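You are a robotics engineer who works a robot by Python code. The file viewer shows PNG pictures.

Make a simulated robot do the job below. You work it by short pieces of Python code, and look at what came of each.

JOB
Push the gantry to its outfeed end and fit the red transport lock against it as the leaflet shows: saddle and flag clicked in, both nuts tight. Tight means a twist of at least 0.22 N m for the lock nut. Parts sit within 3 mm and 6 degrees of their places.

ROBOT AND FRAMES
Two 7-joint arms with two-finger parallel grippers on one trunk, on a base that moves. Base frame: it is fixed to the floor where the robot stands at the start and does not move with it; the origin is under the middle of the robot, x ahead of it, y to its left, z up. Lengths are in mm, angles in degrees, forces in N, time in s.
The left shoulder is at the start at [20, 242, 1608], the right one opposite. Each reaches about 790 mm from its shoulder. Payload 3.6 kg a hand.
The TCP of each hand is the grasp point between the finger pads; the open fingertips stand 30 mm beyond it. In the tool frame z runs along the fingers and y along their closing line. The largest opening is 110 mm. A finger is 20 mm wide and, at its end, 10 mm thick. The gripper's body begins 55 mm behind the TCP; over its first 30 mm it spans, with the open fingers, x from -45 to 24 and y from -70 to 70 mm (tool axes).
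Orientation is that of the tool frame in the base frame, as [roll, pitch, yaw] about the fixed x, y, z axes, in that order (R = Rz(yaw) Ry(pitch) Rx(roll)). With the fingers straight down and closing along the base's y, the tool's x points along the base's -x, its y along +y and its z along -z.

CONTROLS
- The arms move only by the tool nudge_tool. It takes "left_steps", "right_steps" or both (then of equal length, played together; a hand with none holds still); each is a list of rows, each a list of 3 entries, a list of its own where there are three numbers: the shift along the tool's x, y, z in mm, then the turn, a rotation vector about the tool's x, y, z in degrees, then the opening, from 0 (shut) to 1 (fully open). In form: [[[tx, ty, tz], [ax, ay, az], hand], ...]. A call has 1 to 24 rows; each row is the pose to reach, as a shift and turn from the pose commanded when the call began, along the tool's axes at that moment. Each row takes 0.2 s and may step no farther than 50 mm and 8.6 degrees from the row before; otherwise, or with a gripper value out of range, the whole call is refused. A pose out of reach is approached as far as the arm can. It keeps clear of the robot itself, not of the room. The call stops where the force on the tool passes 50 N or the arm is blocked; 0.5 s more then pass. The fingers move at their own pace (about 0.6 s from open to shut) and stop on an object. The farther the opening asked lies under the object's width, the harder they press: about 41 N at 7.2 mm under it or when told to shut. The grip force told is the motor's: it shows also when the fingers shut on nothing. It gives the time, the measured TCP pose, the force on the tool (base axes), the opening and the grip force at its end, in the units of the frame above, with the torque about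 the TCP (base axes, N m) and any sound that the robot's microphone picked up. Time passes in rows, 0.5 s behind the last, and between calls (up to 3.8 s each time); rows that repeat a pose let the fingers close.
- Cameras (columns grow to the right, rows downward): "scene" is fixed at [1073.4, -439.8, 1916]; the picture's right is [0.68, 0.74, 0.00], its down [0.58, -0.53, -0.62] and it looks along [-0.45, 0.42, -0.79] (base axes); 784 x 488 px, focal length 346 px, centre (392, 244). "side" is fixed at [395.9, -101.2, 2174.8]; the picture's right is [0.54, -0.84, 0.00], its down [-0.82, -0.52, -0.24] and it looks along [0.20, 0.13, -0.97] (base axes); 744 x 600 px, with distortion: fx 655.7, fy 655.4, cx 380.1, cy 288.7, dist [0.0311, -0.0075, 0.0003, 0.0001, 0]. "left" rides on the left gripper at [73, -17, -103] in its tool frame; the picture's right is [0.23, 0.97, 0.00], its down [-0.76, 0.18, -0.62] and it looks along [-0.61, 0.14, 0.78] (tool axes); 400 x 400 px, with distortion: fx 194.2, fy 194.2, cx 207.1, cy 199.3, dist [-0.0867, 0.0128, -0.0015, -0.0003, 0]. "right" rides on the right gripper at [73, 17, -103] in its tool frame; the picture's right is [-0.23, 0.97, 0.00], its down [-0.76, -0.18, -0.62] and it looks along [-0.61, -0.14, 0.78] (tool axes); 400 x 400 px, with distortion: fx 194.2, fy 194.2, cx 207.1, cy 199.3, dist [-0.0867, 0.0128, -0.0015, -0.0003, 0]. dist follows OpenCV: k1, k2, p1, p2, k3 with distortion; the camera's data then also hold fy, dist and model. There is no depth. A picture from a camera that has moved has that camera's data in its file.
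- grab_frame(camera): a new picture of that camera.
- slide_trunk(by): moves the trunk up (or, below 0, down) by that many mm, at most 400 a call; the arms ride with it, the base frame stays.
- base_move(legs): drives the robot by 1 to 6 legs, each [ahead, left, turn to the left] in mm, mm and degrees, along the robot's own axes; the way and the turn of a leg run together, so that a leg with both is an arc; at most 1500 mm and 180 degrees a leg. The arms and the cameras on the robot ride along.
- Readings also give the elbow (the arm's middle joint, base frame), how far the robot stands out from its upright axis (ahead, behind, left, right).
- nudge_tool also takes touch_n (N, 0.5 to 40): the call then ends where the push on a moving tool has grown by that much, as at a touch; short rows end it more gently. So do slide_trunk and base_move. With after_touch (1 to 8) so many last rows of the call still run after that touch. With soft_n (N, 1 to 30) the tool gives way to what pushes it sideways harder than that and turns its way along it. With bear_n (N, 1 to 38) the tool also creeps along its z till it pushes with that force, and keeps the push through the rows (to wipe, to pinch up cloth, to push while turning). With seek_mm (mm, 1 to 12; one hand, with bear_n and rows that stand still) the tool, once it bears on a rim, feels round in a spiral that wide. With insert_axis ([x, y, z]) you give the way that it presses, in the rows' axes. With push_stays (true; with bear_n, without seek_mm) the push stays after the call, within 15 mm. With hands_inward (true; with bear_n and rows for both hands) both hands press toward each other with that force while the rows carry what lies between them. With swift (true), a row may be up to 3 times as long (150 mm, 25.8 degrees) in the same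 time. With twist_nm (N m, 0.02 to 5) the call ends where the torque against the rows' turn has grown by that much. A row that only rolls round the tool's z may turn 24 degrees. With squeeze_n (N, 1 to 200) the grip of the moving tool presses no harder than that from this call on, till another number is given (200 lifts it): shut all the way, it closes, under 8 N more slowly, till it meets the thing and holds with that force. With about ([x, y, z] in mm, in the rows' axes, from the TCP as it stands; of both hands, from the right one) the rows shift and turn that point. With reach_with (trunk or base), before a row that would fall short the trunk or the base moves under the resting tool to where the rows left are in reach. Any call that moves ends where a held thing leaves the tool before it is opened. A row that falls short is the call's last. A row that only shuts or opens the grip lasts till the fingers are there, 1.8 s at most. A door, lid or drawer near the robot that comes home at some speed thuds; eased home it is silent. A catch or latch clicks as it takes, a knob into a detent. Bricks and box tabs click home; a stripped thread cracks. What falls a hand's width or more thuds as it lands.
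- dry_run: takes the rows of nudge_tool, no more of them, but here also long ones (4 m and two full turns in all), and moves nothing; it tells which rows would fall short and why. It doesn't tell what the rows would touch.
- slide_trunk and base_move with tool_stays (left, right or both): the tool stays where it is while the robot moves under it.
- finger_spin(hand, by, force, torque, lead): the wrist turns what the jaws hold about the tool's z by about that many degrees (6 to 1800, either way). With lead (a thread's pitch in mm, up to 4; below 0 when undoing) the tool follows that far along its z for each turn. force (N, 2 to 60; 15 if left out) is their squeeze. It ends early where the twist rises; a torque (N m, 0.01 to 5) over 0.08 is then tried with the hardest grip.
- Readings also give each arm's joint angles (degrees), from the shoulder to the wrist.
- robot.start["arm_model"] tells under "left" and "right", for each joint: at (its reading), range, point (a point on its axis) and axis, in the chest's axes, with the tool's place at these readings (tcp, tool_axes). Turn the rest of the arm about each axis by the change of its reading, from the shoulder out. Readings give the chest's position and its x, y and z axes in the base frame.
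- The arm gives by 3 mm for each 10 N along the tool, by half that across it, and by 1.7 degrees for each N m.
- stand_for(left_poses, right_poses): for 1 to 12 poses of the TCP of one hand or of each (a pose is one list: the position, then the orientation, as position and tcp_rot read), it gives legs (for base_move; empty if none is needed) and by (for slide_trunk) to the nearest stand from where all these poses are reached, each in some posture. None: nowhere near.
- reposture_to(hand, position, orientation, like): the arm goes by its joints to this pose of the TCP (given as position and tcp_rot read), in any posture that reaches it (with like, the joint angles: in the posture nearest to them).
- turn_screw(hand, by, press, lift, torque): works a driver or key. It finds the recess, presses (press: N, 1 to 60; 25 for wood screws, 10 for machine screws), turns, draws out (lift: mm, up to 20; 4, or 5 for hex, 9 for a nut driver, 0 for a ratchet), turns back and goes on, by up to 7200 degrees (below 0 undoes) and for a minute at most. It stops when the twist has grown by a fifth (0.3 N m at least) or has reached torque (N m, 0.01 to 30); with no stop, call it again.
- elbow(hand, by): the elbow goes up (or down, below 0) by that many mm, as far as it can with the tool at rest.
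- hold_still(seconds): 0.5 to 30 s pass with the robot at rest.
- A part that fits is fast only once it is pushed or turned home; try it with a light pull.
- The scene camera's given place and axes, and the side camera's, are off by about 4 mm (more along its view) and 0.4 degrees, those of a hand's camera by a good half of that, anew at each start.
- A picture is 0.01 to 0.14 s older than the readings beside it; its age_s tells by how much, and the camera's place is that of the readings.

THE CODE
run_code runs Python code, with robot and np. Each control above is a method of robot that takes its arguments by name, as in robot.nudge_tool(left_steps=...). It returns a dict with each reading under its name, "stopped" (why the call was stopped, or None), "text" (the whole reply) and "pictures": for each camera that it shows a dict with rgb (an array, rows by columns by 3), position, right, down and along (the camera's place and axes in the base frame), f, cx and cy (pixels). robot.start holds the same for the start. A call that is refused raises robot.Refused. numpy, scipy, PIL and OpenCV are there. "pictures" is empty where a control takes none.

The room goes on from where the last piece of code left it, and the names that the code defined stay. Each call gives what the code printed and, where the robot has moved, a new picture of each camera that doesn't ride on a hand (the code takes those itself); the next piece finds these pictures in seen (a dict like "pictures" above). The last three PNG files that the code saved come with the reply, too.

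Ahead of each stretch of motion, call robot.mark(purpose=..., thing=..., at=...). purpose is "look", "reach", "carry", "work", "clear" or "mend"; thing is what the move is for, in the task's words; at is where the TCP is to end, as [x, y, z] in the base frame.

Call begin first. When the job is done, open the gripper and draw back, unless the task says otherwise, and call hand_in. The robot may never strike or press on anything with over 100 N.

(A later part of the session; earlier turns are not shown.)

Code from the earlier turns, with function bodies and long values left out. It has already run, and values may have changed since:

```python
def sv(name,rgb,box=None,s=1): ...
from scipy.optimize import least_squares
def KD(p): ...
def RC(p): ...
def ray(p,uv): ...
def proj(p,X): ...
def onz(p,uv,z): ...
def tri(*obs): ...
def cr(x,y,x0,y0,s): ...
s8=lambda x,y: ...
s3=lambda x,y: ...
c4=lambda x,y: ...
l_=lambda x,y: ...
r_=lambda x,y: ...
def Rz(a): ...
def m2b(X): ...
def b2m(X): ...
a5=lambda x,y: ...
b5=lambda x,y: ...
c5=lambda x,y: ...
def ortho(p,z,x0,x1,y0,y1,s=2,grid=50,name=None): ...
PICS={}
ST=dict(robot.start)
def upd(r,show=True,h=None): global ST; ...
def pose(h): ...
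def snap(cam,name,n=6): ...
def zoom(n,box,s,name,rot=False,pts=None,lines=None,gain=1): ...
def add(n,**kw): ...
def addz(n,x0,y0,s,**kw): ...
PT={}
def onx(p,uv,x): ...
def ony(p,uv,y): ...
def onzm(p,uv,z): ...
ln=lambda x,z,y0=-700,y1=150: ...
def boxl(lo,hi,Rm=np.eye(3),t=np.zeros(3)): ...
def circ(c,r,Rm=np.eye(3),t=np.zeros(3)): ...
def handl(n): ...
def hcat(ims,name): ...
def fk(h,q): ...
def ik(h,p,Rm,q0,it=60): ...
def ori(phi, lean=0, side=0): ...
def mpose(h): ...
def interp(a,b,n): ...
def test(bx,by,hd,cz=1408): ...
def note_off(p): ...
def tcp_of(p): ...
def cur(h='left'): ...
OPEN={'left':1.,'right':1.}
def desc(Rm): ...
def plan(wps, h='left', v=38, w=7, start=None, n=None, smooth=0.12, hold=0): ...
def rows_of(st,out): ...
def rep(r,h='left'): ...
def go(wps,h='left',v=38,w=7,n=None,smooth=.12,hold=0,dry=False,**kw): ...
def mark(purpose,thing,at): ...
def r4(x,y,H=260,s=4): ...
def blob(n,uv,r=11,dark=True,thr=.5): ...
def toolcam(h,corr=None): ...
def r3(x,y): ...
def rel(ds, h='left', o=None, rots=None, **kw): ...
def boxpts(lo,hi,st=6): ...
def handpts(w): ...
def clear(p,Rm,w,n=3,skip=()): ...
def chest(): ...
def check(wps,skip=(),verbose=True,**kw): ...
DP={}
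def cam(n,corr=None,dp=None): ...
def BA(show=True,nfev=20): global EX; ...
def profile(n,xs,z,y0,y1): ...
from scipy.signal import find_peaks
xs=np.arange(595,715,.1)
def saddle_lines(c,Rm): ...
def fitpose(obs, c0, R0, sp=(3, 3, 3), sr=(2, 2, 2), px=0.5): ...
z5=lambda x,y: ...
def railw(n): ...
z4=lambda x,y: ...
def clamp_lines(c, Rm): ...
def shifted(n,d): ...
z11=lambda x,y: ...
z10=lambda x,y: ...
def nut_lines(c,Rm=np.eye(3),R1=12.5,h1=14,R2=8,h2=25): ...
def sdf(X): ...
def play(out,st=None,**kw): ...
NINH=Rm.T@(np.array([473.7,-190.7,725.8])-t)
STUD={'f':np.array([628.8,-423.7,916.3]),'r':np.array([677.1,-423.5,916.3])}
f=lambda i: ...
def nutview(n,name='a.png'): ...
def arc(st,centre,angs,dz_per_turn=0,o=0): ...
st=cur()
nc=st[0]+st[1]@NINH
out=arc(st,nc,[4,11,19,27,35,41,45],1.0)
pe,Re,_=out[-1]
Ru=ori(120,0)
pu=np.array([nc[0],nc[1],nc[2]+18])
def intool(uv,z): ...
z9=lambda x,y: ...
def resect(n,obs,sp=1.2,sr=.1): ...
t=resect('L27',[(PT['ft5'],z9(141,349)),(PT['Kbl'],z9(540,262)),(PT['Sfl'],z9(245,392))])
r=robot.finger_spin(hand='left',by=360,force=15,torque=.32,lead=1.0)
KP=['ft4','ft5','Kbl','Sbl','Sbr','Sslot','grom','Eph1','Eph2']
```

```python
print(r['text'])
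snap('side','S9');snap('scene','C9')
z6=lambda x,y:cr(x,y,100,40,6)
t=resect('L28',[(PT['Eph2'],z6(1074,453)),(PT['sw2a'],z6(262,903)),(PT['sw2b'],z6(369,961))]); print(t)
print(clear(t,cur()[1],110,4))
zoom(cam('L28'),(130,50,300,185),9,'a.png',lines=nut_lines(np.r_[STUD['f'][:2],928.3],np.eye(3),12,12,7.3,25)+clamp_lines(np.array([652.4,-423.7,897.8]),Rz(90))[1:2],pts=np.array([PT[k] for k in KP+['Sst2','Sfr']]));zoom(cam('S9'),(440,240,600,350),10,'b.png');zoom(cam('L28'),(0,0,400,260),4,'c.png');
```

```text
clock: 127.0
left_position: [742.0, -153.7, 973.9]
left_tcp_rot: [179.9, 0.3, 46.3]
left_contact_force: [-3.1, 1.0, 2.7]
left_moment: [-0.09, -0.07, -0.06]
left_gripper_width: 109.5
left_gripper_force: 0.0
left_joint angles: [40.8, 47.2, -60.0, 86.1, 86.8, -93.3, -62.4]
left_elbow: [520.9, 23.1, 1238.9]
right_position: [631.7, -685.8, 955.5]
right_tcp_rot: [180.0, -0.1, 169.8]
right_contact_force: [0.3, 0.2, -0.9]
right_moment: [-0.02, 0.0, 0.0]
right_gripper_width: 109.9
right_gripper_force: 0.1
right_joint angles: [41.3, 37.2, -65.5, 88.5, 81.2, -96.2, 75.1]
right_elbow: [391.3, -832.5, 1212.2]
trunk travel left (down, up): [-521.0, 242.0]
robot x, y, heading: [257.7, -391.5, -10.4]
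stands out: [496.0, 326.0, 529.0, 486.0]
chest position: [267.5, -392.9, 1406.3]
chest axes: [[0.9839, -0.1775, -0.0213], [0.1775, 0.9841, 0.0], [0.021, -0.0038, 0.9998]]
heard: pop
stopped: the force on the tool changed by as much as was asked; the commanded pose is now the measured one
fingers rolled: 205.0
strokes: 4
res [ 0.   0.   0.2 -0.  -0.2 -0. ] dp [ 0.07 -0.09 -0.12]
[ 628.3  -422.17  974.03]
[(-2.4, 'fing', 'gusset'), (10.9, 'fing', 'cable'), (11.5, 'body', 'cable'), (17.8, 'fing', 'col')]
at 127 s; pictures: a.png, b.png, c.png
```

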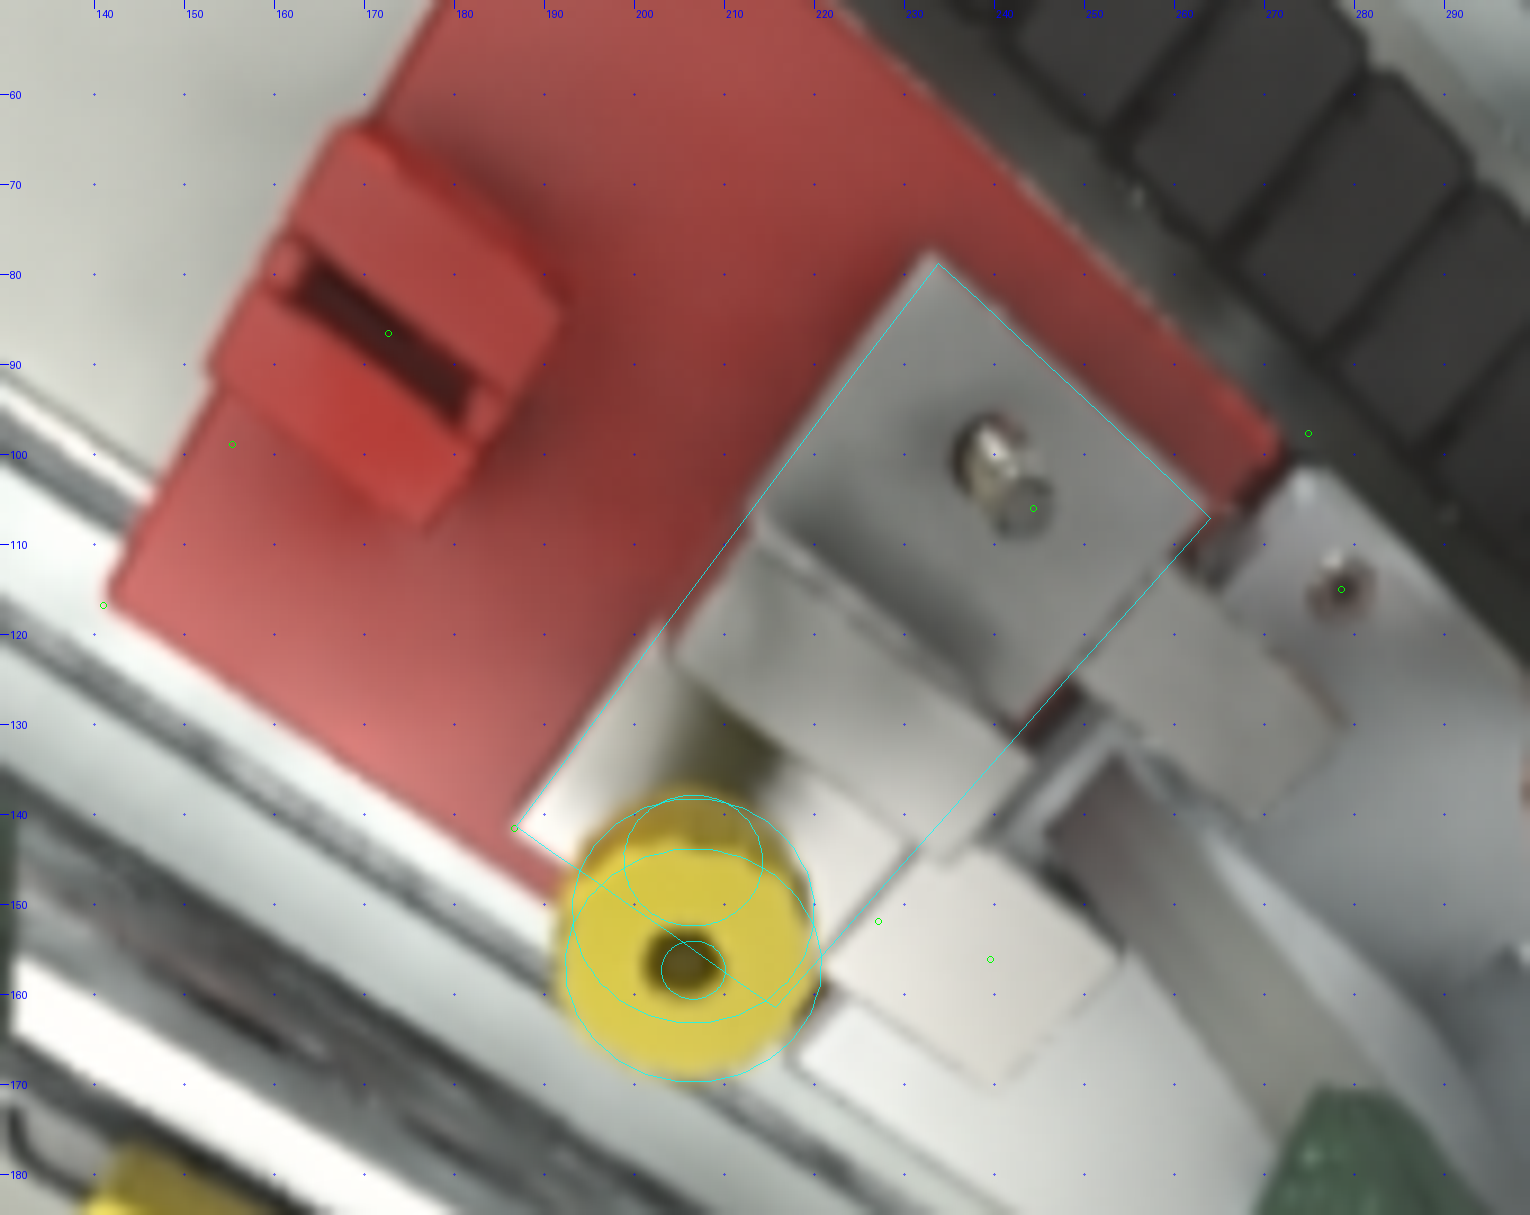

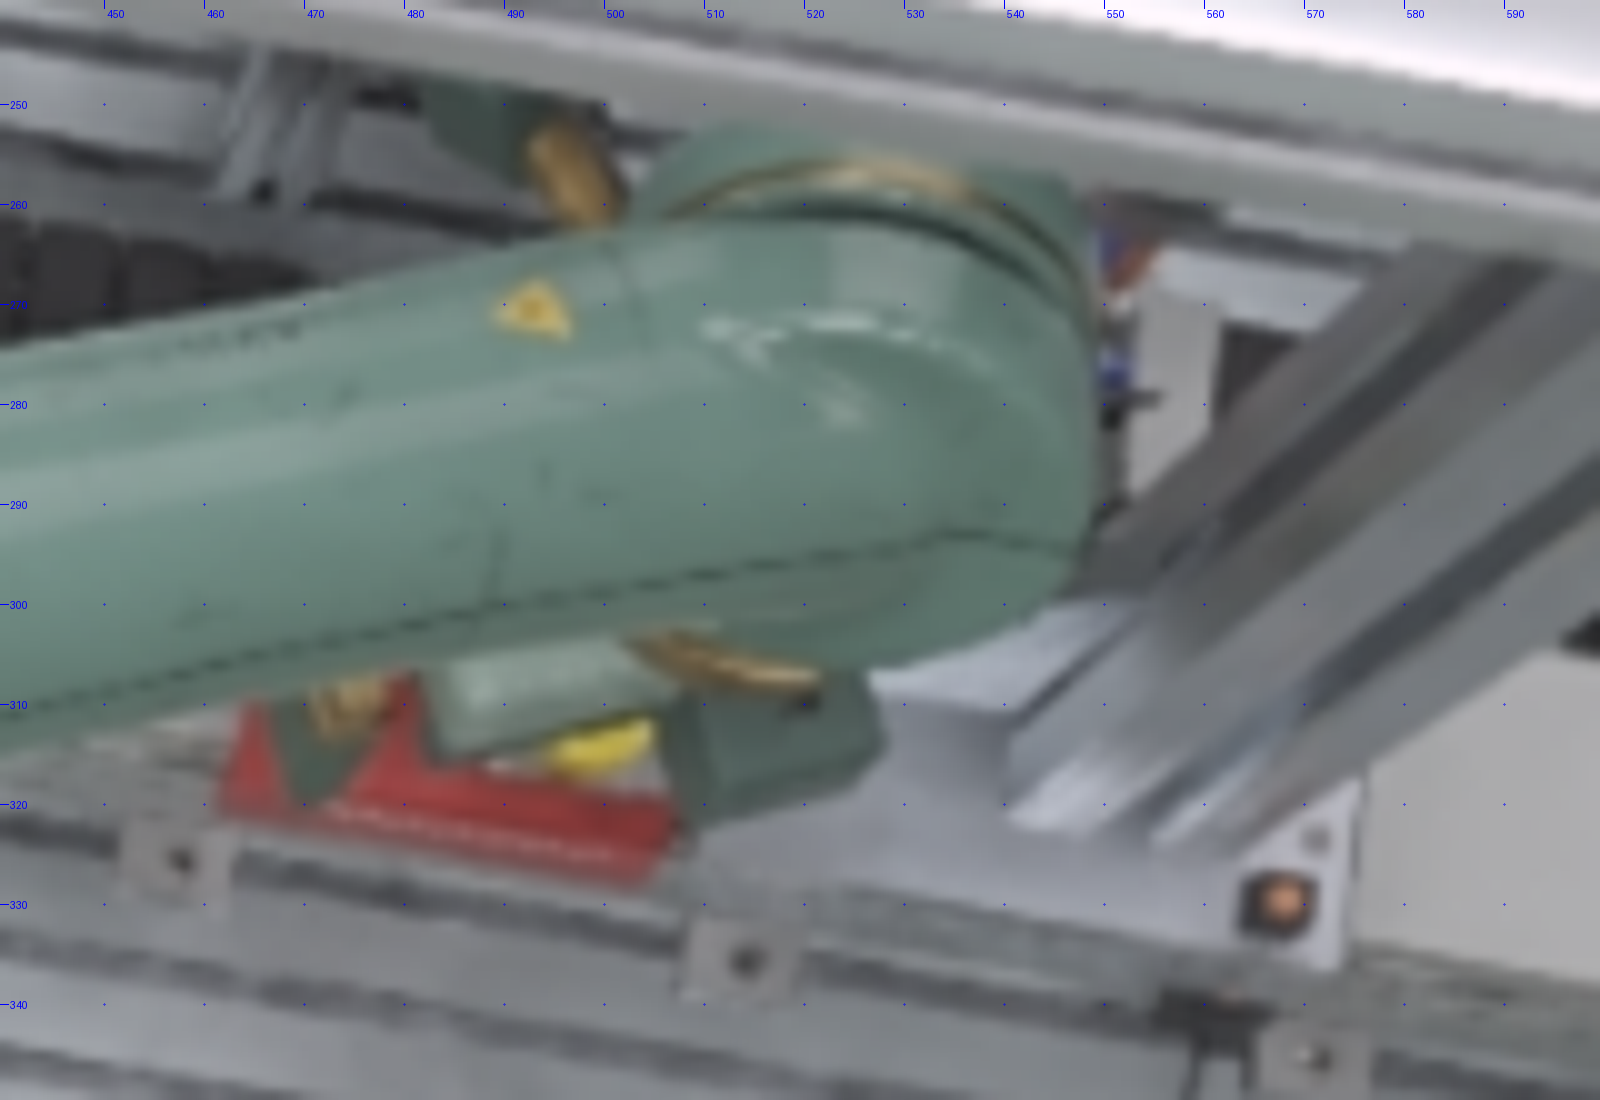

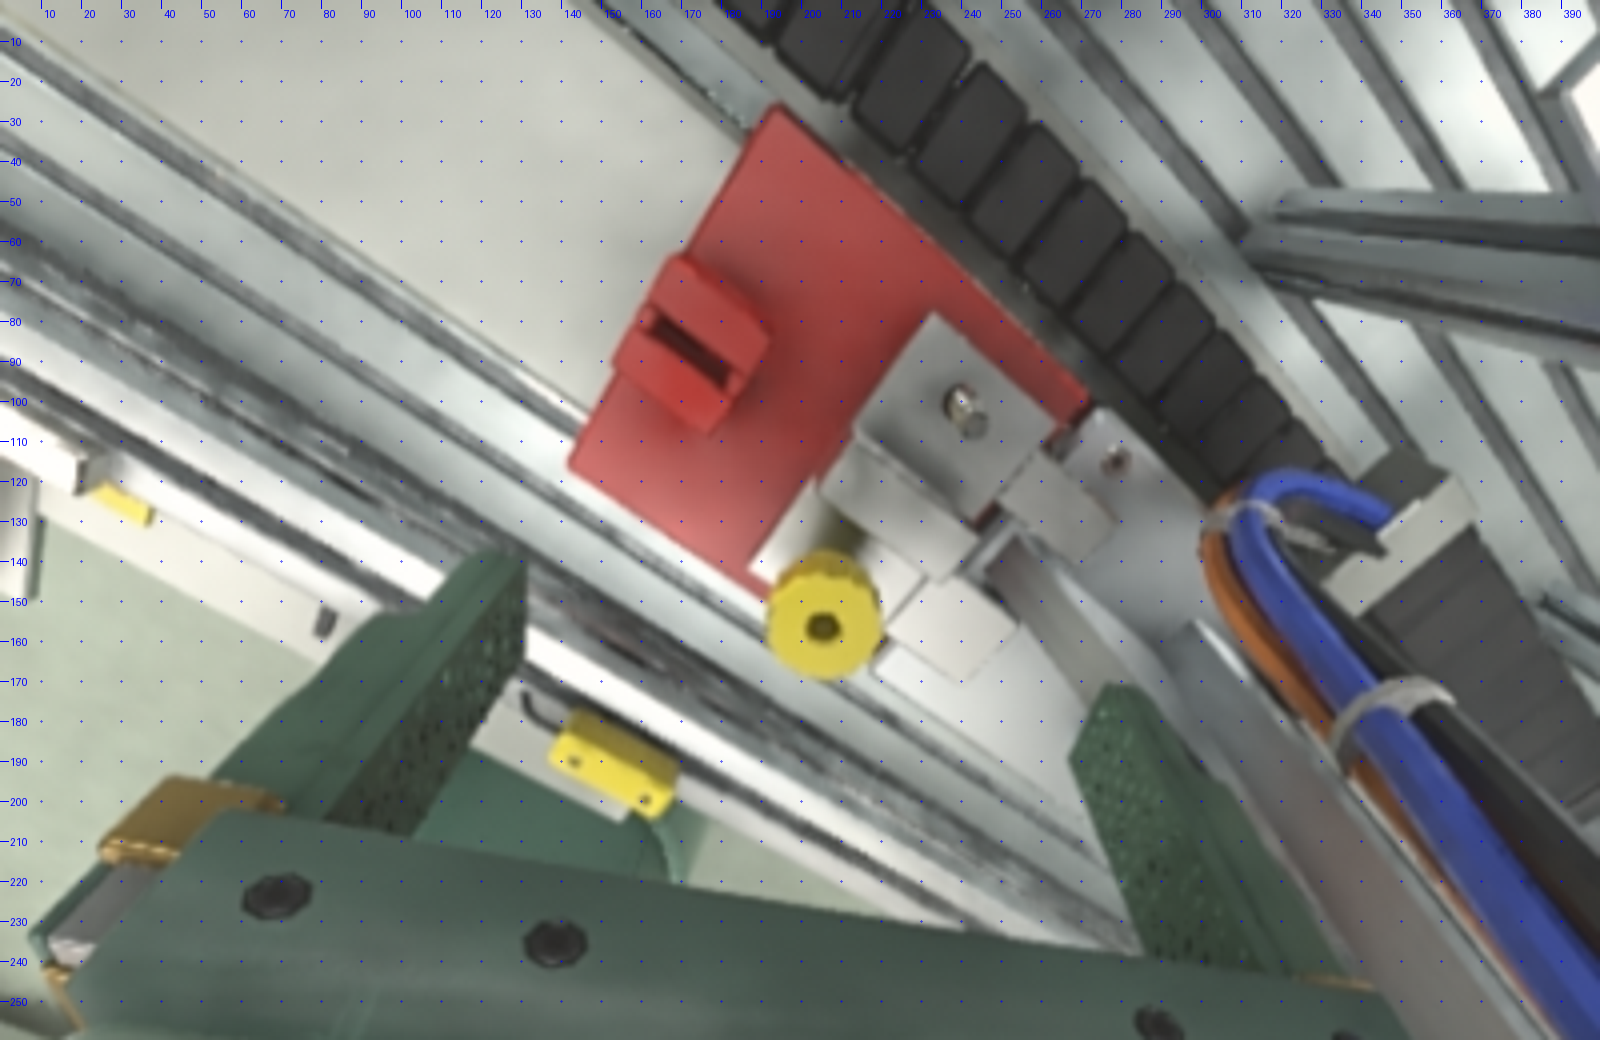

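```python
c=cam('L28'); z9b=lambda x,y:cr(x,y,130,50,9)
print('slot',onzm(c,z9b(385,341),907.3),PT['Sslot'])
print('stud2',onzm(c,z9b(1023,507),916.5),PT['Sst2'])
print('Sbl',onzm(c,z9b(103,598),890),PT['Sbl'])
print('Sfr',onzm(c,z9b(1290,438),890),'Sbr',onzm(c,z4(778,99),890),PT['Sbr'])
print('Kbl',onzm(c,z9b(514,829),897.8),PT['Kbl'])
for z in(926,928,930,932): print('nut',onzm(c,z9b(683,962),z))
A,B=PICS['S8']['rgb'].astype(float),PICS['S9']['rgb'].astype(float)
def shift(A,B,box):
    x0,y0,x1,y1=box; Y,X=np.mgrid[y0:y1,x0:x1].astype(np.float32)
    from scipy.ndimage import map_coordinates as mc
    def f(p): return np.concatenate([(mc(B[y0-8:y1+8,x0-8:x1+8,k],[Y-y0+8+p[1],X-x0+8+p[0]],order=3)*p[2+k]-A[y0:y1,x0:x1,k]).ravel() for k in range(3)])
    return least_squares(f,[0.01,0.01,1,1,1],diff_step=1e-2,loss='soft_l1',f_scale=3).x
print('text',shift(A,B,(480,320,508,331)),'left',shift(A,B,(458,313,466,324)),'led',shift(A,B,(558,320,578,340)),'foot',shift(A,B,(508,331,522,342)))
hcat([zoom('S8',(455,300,525,340),13,None),zoom('S9',(455,300,525,340),13,None)],'a.png')
```

```text
slot [ 652.42 -371.93  907.3 ] [ 653.14 -371.86  907.22]
stud2 [ 676.71 -423.    916.5 ] [ 677.2  -423.67  916.85]
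Sbl [ 610.63 -360.36  890.  ] [ 610.05 -360.72  890.17]
Sfr [ 696.3  -446.72  890.  ] Sbr [ 695.78 -360.89  890.  ] [ 696.84 -360.65  888.38]
Kbl [ 618.32 -407.59  897.8 ] [ 618.34 -407.59  897.78]
nut [ 627.98 -423.08  926.  ]
nut [ 628.77 -422.49  928.  ]
nut [ 629.56 -421.9   930.  ]
nut [ 630.36 -421.31  932.  ]
text [-0.18  0.02  1.01  1.01  1.01] left [-0.22 -0.07  1.05  1.05  1.06] led [-0. -0.  1.  1.  1.] foot [ 0.01 -0.    1.    1.    1.  ]
at 127 s; pictures: a.png
```

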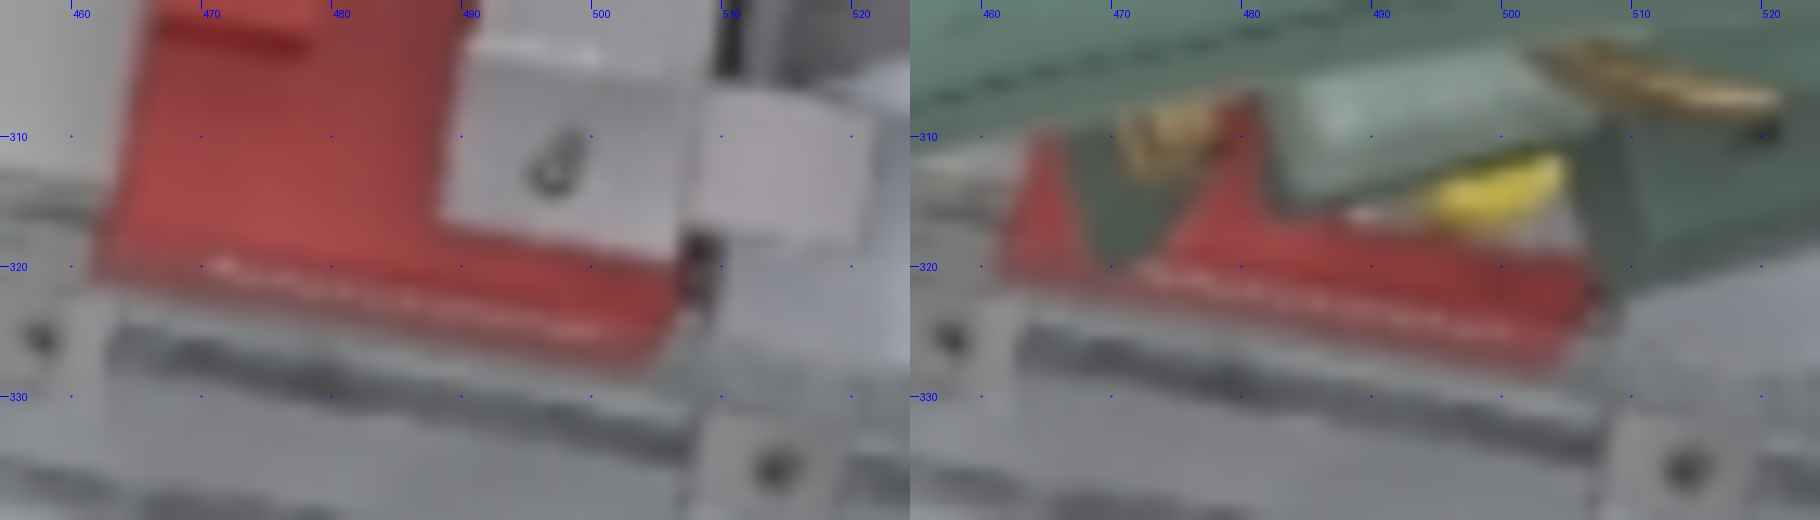

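```python
p0,R0=cur(); Rg=ori(90,2); pg=np.array([652.7,-400.5,902])
W=[(p0+[-2,14,0],ori(30,1),.95),([650,-399,968],ori(86,2),.93),(pg+[0,0,40],Rg,.93),(pg,Rg,.93)]
check(W,v=22,skip=[('fing','rail')])
```

```text
[ 627. -416.  974.] [27.  1. -0.] 0.54 [ 40.  48. -60.  87.  87. -93. -60.] 0 [ 491. -171. 1239.] [(17.9, 'body', 'cable')]
[ 628. -411.  974.] [32.  1. -0.] 0.95 [ 40.  49. -59.  87.  87. -92. -55.] 0 [ 490. -168. 1240.] [(9.7, 'fing', 'gusset')]
[ 630. -407.  973.] [39.  1. -0.] 0.95 [ 39.  49. -59.  87.  88. -92. -50.] 0 [ 490. -165. 1241.] [(14.7, 'fing', 'cable')]
[ 633. -406.  972.] [46.  1. -0.] 0.94 [ 39.  49. -59.  86.  88. -91. -44.] 0 [ 490. -165. 1241.] [(13.1, 'fing', 'cable')]
[ 636. -404.  972.] [52.  1. -0.] 0.94 [ 39.  49. -58.  85.  88. -91. -38.] 0 [ 489. -165. 1241.] [(15.1, 'fing', 'cable')]
[ 638. -403.  971.] [59.  2. -0.] 0.94 [ 39.  49. -58.  85.  88. -91. -32.] 0 [ 489. -165. 1240.] [(20.3, 'body', 'cable')]
[ 641. -402.  970.] [66.  2. -0.] 0.94 [ 39.  49. -58.  84.  87. -90. -26.] 0 [ 489. -165. 1240.] [(23.1, 'body', 'cable')]
[ 644. -401.  970.] [72.  2. -0.] 0.93 [ 39.  49. -57.  84.  87. -90. -21.] 0 [ 489. -166. 1240.] [(28.9, 'body', 'cable')]
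[ 647. -400.  968.] [79.  2. -0.] 0.93 [ 39.  49. -57.  83.  87. -90. -15.] 0 [ 489. -166. 1239.] [(29.9, 'wrist', 'sleeve')]
[ 650. -400.  961.] [85.  2. -0.] 0.93 [ 39.  48. -57.  81.  86. -88. -11.] 0 [ 488. -169. 1236.] [(30.1, 'wrist', 'sleeve')]
[ 652. -400.  947.] [88.  2. -0.] 0.93 [ 38.  47. -57.  78.  85. -86.  -9.] 0 [ 486. -175. 1230.] [(29.3, 'wrist', 'sleeve')]
[ 653. -400.  927.] [90.  2.  0.] 0.93 [ 37.  44. -57.  74.  83. -83. -10.] 0 [ 483. -184. 1221.] [(28.5, 'wrist', 'sleeve')]
[ 653. -400.  910.] [90.  2.  0.] 0.93 [ 37.  43. -57.  70.  81. -81. -13.] 0 [ 480. -191. 1214.] [(28.5, 'motor', 'cable')]
[ 653. -400.  902.] [90.  2.  0.] 0.93 [ 36.  42. -57.  69.  80. -79. -14.] 0 [ 479. -195. 1211.] [(28.5, 'motor', 'cable')]
every row is in reach
at 127 s; pictures: scene, side
```

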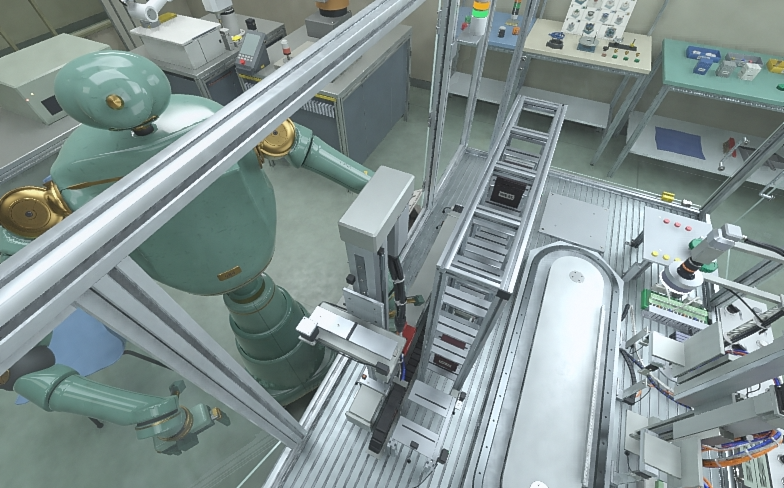

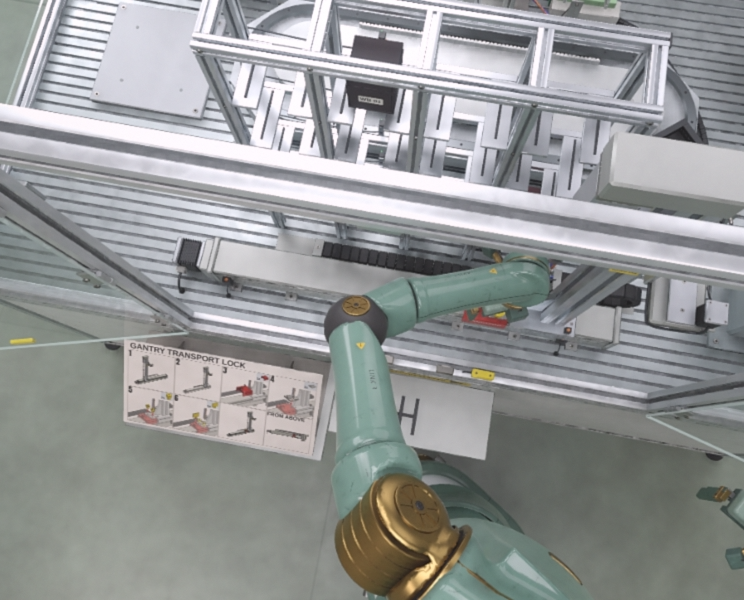

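```python
OPEN['left']=1.0
mark('mend','saddle',pg)
go(W,v=22)
if ST['stopped'] is None:
    rel([[0,0,0]]*2,o=0,squeeze_n=200); snap('left','L29')
    rel([[0,0,z] for z in(1.5,3,4,4,4)]); snap('left','L30')
    railw=lambda n:print(n,[(float(round(xs[i],1))) for g in [np.gradient(profile(n,xs,876.5,-350,-325))*10] for i in find_peaks(np.abs(g),height=15,distance=8,prominence=8)[0] if 612<xs[i]<695])
    railw('L29');railw('L30')
    hcat([zoom(cam(n),(130,50,300,230),5,None) for n in ['L29','L30']],'a.png')
```

```text
t 130.2 stopped None | pos [ 654.4 -400.7  902.8] phi/lean/side [90.   1.8 -0. ] F [-0.5 -0.1 -0.5] M [ 0.02 -0.01  0.02] w 101.4 0.0 q [36.5, 41.3, -57.3, 68.3, 80.2, -79.7, -13.8] elbow [ 481. -197. 1211.]
    left joints allow a turn about the tool's z of: [160.0, -190.0]
t 130.9 stopped None | pos [ 653.5 -403.8  902.8] phi/lean/side [90.1  1.9  0. ] F [-3.4  0.1  2.5] M [0.28 0.43 0.02] w 85.9 41.1 q [36.5, 41.2, -57.3, 68.2, 80.2, -79.8, -13.8] elbow [ 481. -197. 1211.]
    left_mean force: [-1.89, -1.37, 0.75] | right_mean force: [-0.05, -0.11, -0.1] | left joints allow a turn about the tool's z of: [160.0, -190.0] | heard: snap
t 132.0 stopped None | pos [ 653.5 -403.8  902.8] phi/lean/side [90.1  2.   0. ] F [-0.7 -6.6 -9.7] M [ 0.27 -0.43  0.21] w 85.9 41.1 q [36.3, 41.5, -57.3, 68.8, 80.2, -79.7, -13.5] elbow [ 481. -195. 1212.]
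    left_mean force: [0.1, -4.18, -8.95] | right_mean force: [0.13, 0.24, 0.38] | left joints allow a turn about the tool's z of: [160.0, -190.0]
L29 [613.4, 618.9, 621.0, 685.5, 687.3]
L30 [613.4, 614.2, 618.9, 621.0, 685.5, 687.2]
at 132 s; pictures: scene, side, a.png
```

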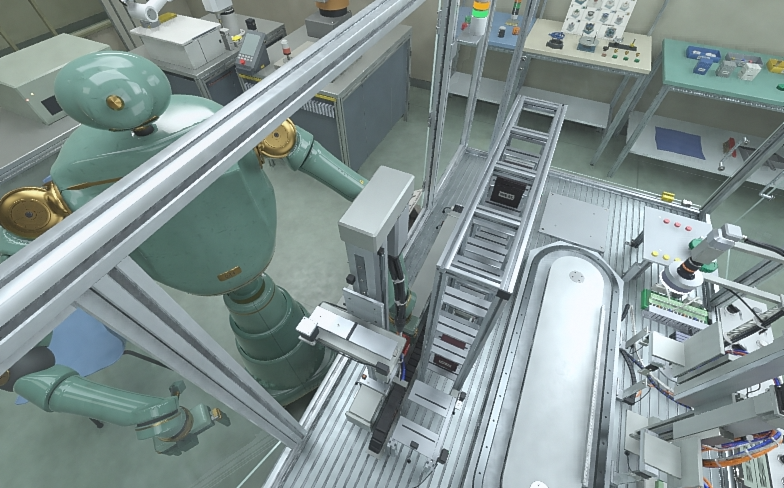

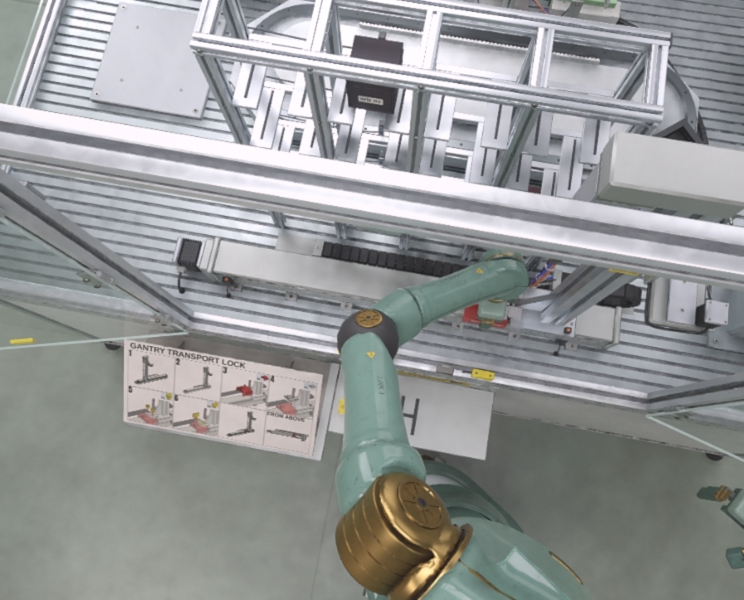

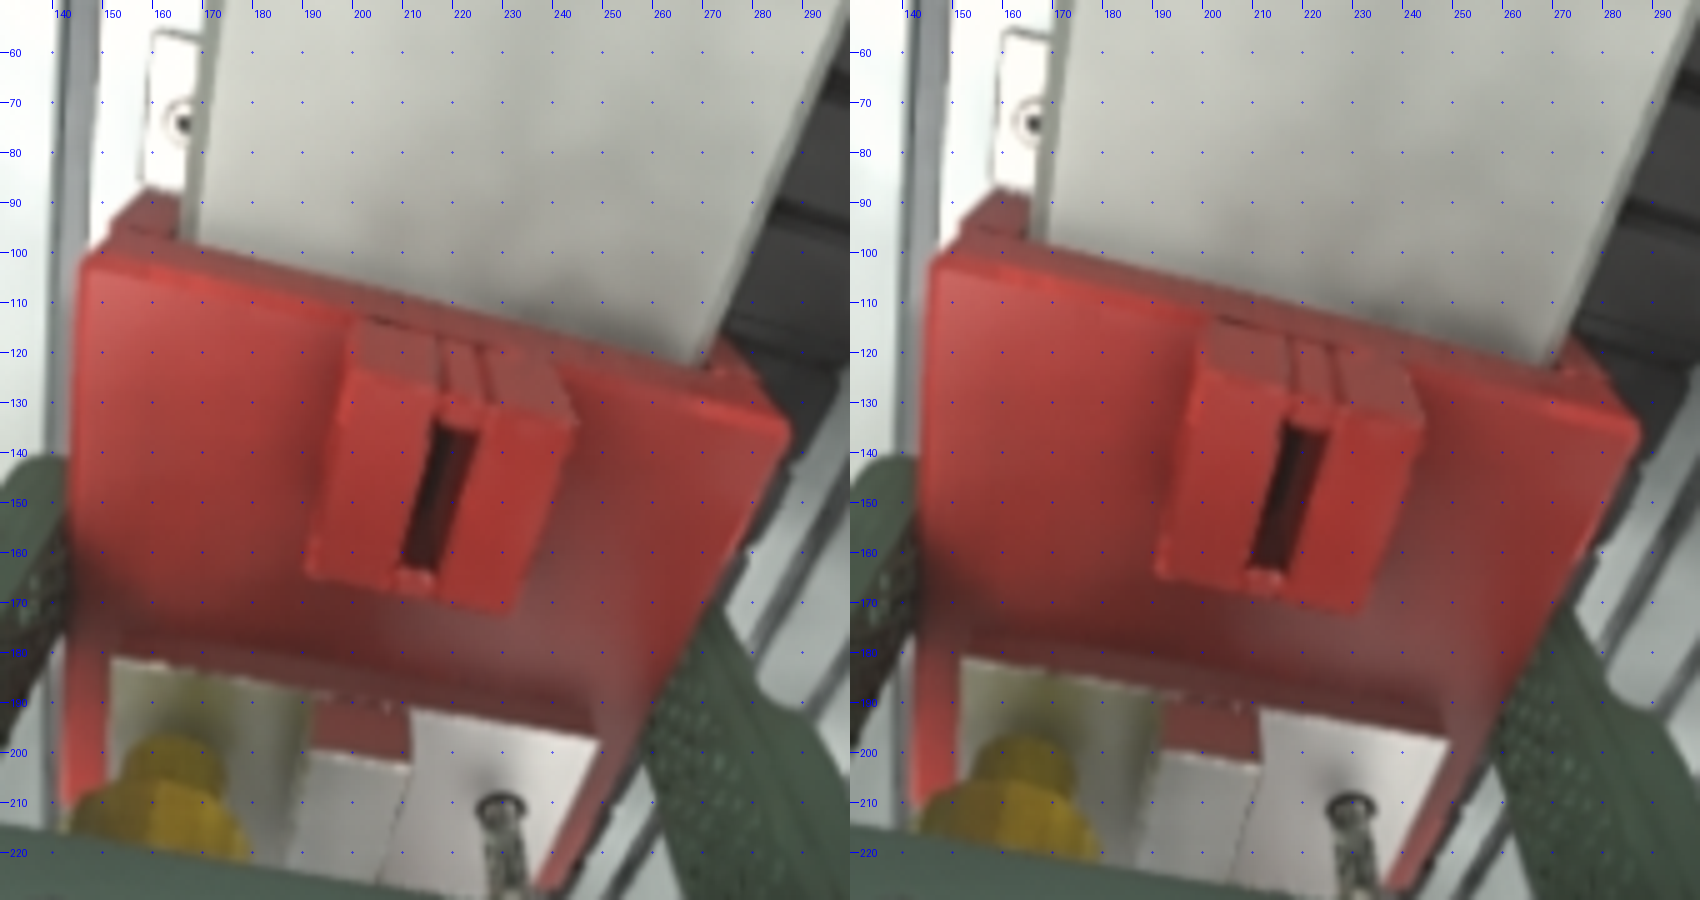

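```python
rel([[0,0,-z] for z in(2,5,8,10,10)])
p0,R0=cur()
st=(np.array([653.2,-401.5,902.8-6]),R0)   # commanded pose: 6 mm under the held one
b=np.array([653.2,-401.5,902.8])
pu=np.r_[STUD['f'][:2],944.5]; Ru=ori(150,0)
out=[(b+[0,0,-2],R0,0),(b+[0,0,0],R0,.92),(b+[0,0,1],R0,.92),(b+[0,0,12],R0,.92),(b+[0,0,32],R0,.92),(b+[-1,-1,52],ori(94,2),.9),(b+[-5,-4,64],ori(101,2),.7),(b+[-11,-10,68],ori(109,1.5),.5),(b+[-17,-15,68],ori(117,1),.38),(b+[-22,-20,67],ori(125,.5),.33),(pu+[0,0,24],ori(133,0),.33),(pu+[0,0,22],ori(141,0),.33),(pu+[0,0,20],ori(147,0),.33),(pu+[0,0,18],Ru,.33)]
print([clear(p,Rm,110*o,1,skip=[('fing','rail')]) for p,Rm,o in out[3:]])
mark('reach','lock nut',pu)
play(out,st)
snap('left','L31');snap('side','S10')
print('saddle shift',shift(PICS['S8']['rgb'].astype(float),PICS['S10']['rgb'].astype(float),(458,313,466,324)))
zoom(cam('L31'),(100,40,330,230),6,'a.png',lines=nut_lines(np.r_[STUD['f'][:2],927],np.eye(3),12,12,7.3,25),pts=np.array([PT[k] for k in KP]));
```

```text
t 133.1 stopped None | pos [ 653.5 -403.8  902.7] phi/lean/side [90.1  2.   0. ] F [-4.8  0.9 15.9] M [-0.28  0.45 -0.2 ] w 85.9 41.1 q [36.5, 41.0, -57.2, 67.7, 80.3, -79.6, -14.2] elbow [ 481. -198. 1211.]
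    left joints allow a turn about the tool's z of: [150.0, -190.0]
[[(27.2, 'wrist', 'sleeve')], [(27.2, 'wrist', 'sleeve')], [(26.8, 'wrist', 'sleeve')], [(26.2, 'wrist', 'sleeve')], [(22.7, 'wrist', 'sleeve')], [(20.7, 'wrist', 'sleeve')], [(18.6, 'wrist', 'sleeve')], [(17.3, 'wrist', 'sleeve')], [(17.0, 'wrist', 'sleeve')], [(17.1, 'wrist', 'sleeve')], [(17.3, 'wrist', 'sleeve')]]
t 136.9 stopped None | pos [ 630.8 -424.   962.2] phi/lean/side [149.6  -0.1  -0.3] F [ 0.2  0.5 -1. ] M [-0.02 -0.04  0.01] w 36.5 0.0 q [38.5, 44.9, -57.1, 83.9, 84.2, -94.1, 62.4] elbow [ 485. -184. 1228.]
    left joints allow a turn about the tool's z of: [230.0, -110.0]
saddle shift [0.47 0.15 1.05 1.06 1.07]
at 137 s; pictures: scene, side, a.png
```

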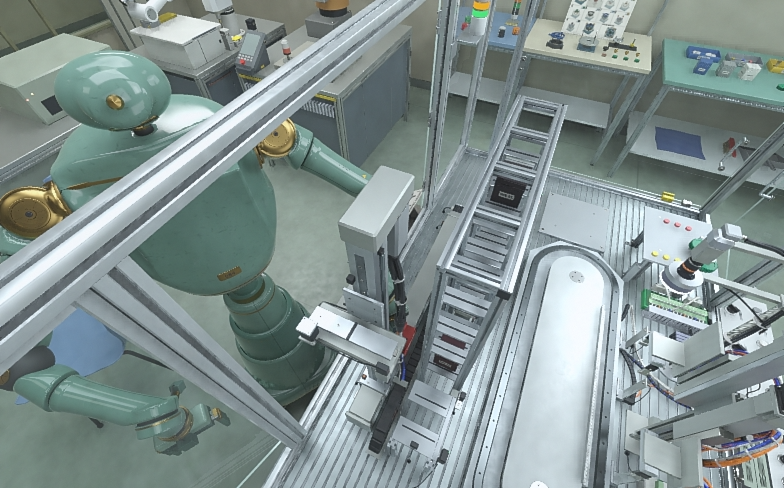

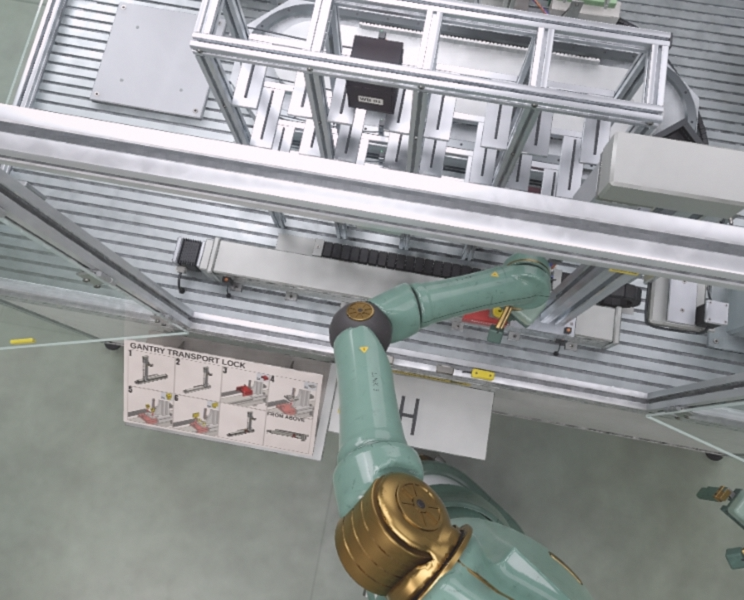

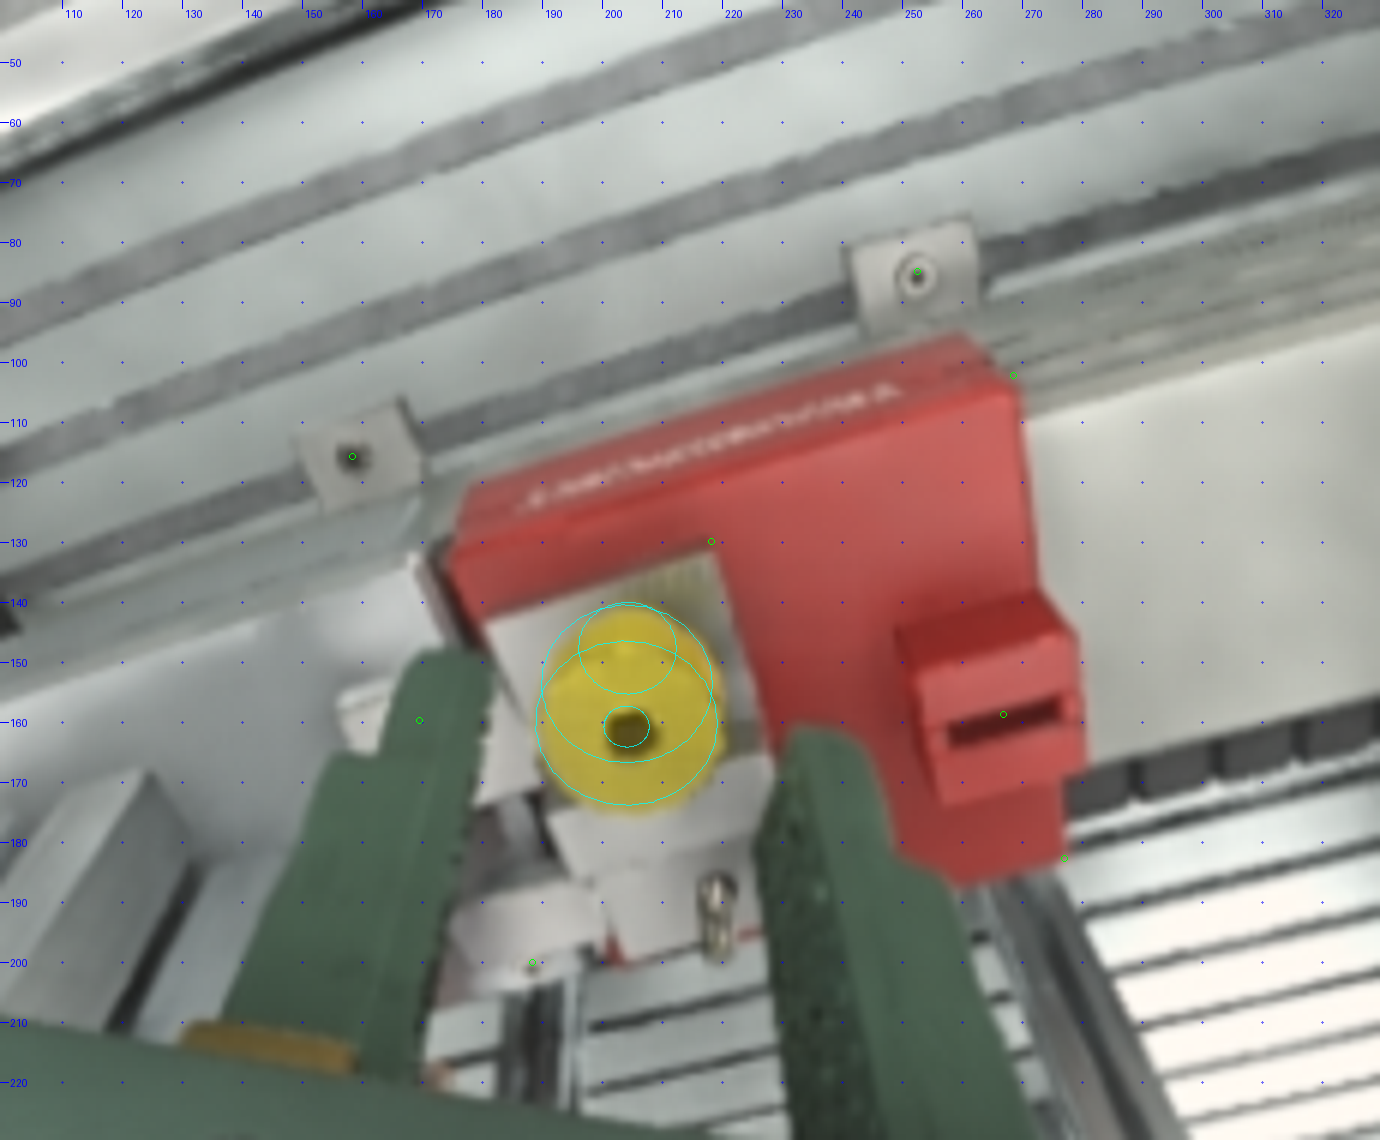

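```python
t=resect('L31',[(PT['ft4'],z6(917,276)),(PT['ft5'],z6(353,458)),(PT['Eph2'],z6(533,968)),(PT['Sslot'],z6(1005,722)),(PT['Sbl'],z6(1016,382))]); print(t)
c=cam('L31')
print('slot',onzm(c,z6(1005,722),907.3),'stud2',onzm(c,z6(717,950),916.5))
for z in(925,927,929): print('nut',onzm(c,z6(631,733),z))
print('saddle shift',shift(PICS['S8']['rgb'].astype(float),PICS['S10']['rgb'].astype(float),(458,318,486,327)))
for ph in range(200,-1,-20): print(ph,clear(np.r_[STUD['f'][:2],944],ori(ph,0),36,2))
zoom('S10',(455,300,525,340),13,'a.png');
```

```text
res [ 0.3 -0.  -0.   0.4  0.  -0.1 -0.  -0.1 -0.1 -0.1] dp [-0.66  0.03 -0.81]
[ 630.17 -423.94  961.38]
slot [ 653.23 -371.87  907.3 ] stud2 [ 675.28 -423.29  916.5 ]
nut [ 629.76 -423.53  925.  ]
nut [ 628.77 -423.22  927.  ]
nut [ 627.78 -422.9   929.  ]
saddle shift [ 0.01 -0.07  1.03  1.04  1.04]
200 [(10.4, 'body', 'cable'), (15.9, 'fing', 'gusset')]
180 [(15.6, 'fing', 'gusset'), (17.3, 'wrist', 'sleeve')]
160 [(17.3, 'wrist', 'sleeve'), (21.6, 'motor', 'cable')]
140 [(17.1, 'wrist', 'sleeve'), (24.5, 'fing', 'carr')]
120 [(17.4, 'wrist', 'sleeve'), (22.0, 'motor', 'cable')]
100 [(17.0, 'wrist', 'sleeve'), (25.0, 'wrist', 'cable')]
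80 [(13.0, 'body', 'cable'), (17.1, 'wrist', 'sleeve')]
60 [(12.9, 'body', 'cable'), (17.0, 'fing', 'gusset')]
40 [(14.5, 'body', 'cable'), (15.2, 'fing', 'gusset')]
20 [(10.4, 'body', 'cable'), (15.9, 'fing', 'gusset')]
0 [(15.6, 'fing', 'gusset'), (17.4, 'wrist', 'sleeve')]
at 137 s; pictures: a.png
```

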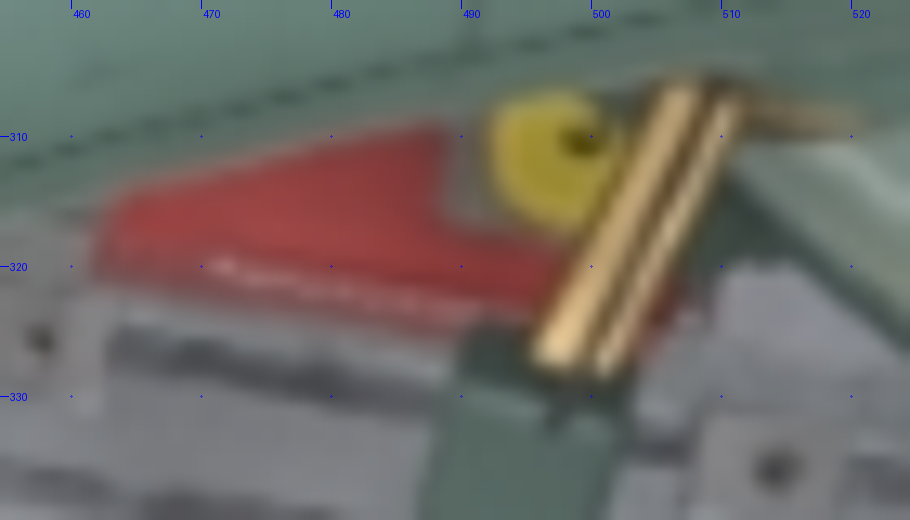

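```python
p,R=cur(); print(p,desc(R))
```

```text
[ 630.83 -423.97  962.19] [149.64  -0.15  -0.27]
at 137 s; pictures: none, as the robot has not moved
```

```python
snap('left','N1'); snap('side','SN1')
print(STUD, ST['left_joint angles'], ST['left_contact_force'])
zoom('N1',(60,20,360,320),3,'a.png',lines=nut_lines(np.array([628.8,-423.5,927]),np.eye(3),12,12,7.3,25),pts=np.array([PT[k] for k in KP]))
zoom('SN1',(380,220,600,420),4,'b.png')
print({k:np.round(v,1) for k,v in PT.items()})
```

```text
{'f': array([ 628.8, -423.7,  916.3]), 'r': array([ 677.1, -423.5,  916.3])} [38.5, 44.9, -57.1, 83.9, 84.2, -94.1, 62.4] [0.0, 0.5, -1.0]
{'nut1': array([ 468.2, -147. ,  725.6]), 'nut2': array([ 473.7, -191.3,  725.8]), 'stud1': array([ 410.3, -369.9,  762.4]), 'stud2': array([ 414.8, -417.8,  763.4]), 'hole1': array([ 446.4, -250.4,  715.6]), 'hole2': array([ 460.1, -296.5,  715.3]), 'sw1': array([ 510.5, -143.8,  857.4]), 'sw2': array([ 509. , -417.7,  857.9]), 'f_fl': array([ 390.3, -135.6,  717.2]), 'f_fr': array([ 390.7, -184. ,  716.6]), 'f_br': array([ 422.3, -183.8,  716.6]), 'f_bl': array([ 422. , -135.9,  717. ]), 'slot': array([ 463.4, -388.9,  754.9]), 's_fl': array([ 384.8, -354.3,  736. ]), 's_fr': array([ 393.8, -438.2,  736.7]), 's_br': array([ 478.7, -430.5,  736. ]), 's_bl': array([ 470.1, -345.3,  737.6]), 'p1l': array([ 399.9, -259.7,  715.1]), 'p1r': array([ 406. , -281.6,  714.7]), 'p2l': array([ 411.6, -299.6,  714.9]), 'p2r': array([ 415.4, -312.9,  715.4]), 'c_bl': array([ 458.6, -237.1,  715.2]), 'c_fl': array([ 424.8, -246.7,  717.1]), 'c_fr': array([ 443.8, -311.5,  715.6]), 'tang': array([ 436.3, -159.9,  716.2]), 'led': array([ 620.4, -107.6,  902.7]), 'led2': array([ 609.4, -569.6,  849.9]), 'endf': array([ 615.6, -669.1,  883. ]), 'endb':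 array([ 686.6, -668.5,  880.8]), 'leaf_tr': array([457. , -98.9, 819.8]), 'leaf_tl': array([455.5, 316.7, 824.4]), 'leaf_bl': array([294.5, 318.5, 710.3]), 'tray_fr': array([ 349.7, -468. ,  699.9]), 'ph1': array([636.7,  -5.7, 889.5]), 'ft1': array([608.5,   1.6, 809.2]), 'ft2': array([ 608.7, -118.6,  809.1]), 'top_fr': array([ 624.2, -102.7, 1560.3]), 'top_br': array([ 680.8, -102.4, 1559.3]), 'top_bl': array([ 680.5,   31.5, 1560.7]), 'top_fl': array([ 625.7,   32.1, 1560.2]), 's_fl0': array([ 384.7, -353.4,  701.4]), 'ft3': array([ 607.8, -237.8,  808.7]), 'led0': array([612.9, 134.6, 849.6]), 'pl_fl': array([611.8,   4.2, 885.6]), 'pl_bl': array([696.2,   4.8, 887.6]), 'gus_toe': array([652.8,  -0.1, 888.9]), 'gus_heel': array([647. , -54.7, 890.2]), 'pl_fr': array([ 613.4, -124.4,  884.6]), 'ph2': array([690.2,  -5.9, 891.2]), 'c_br': array([ 478. , -301.3,  714.9]), 'Eled': array([ 618.5, -563.8,  903.7]), 'Eph2': array([ 689.7, -462.4,  889.4]), 'sw2a': array([ 509.7, -404.4,  860.8]), 'sw2b': array([ 509.6, -432.3,  861.1]), 'la_a': array([ 513.1, -326.7,  851.3]), 'la_b': array([ 513.1, -358.6,  851.3]), 'la_c': array([ 499.8, -358.9,  852.1]), 'la_d': array([ 500.2, -327.1,  852.8]), 'rib_br': array([ 470.3, -276. ,  727.8]), 'rib_fr': array([ 436.2, -284.6,  726.9]), 'rib_bl': array([ 466.4, -263.3,  728. ]), 'rib_fl': array([ 432.6, -272.3,  726.9]), 'Eph1': array([ 635.7, -462.4,  889.2]), 'grom': array([ 586.9, -568.7,  803.1]), 'ft4': array([ 607.9, -357.9,  809.7]), 'ft5': array([ 607.5, -478.4,  810.3]), 'Sbl': array([ 610.1, -360.7,  890.2]), 'Sbr': array([ 696.8, -360.7,  888.4]), 'Sfl': array([ 609.9, -447.2,  891.1]), 'Sfr': array([ 698. , -449.2,  886.4]), 'Sst2': array([ 677.2, -423.7,  916.8]), 'Sslot': array([ 653.1, -371.9,  907.2]), 'Sb1': array([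 628.8, -423.8,  890.1]), 'Sb2': array([ 677.4, -423.4,  890.5]), 'Kbl': array([ 618.3, -407.6,  897.8]), 'Khole': array([ 628.1, -424. ,  897.7])}
at 137 s; pictures: a.png, b.png
```

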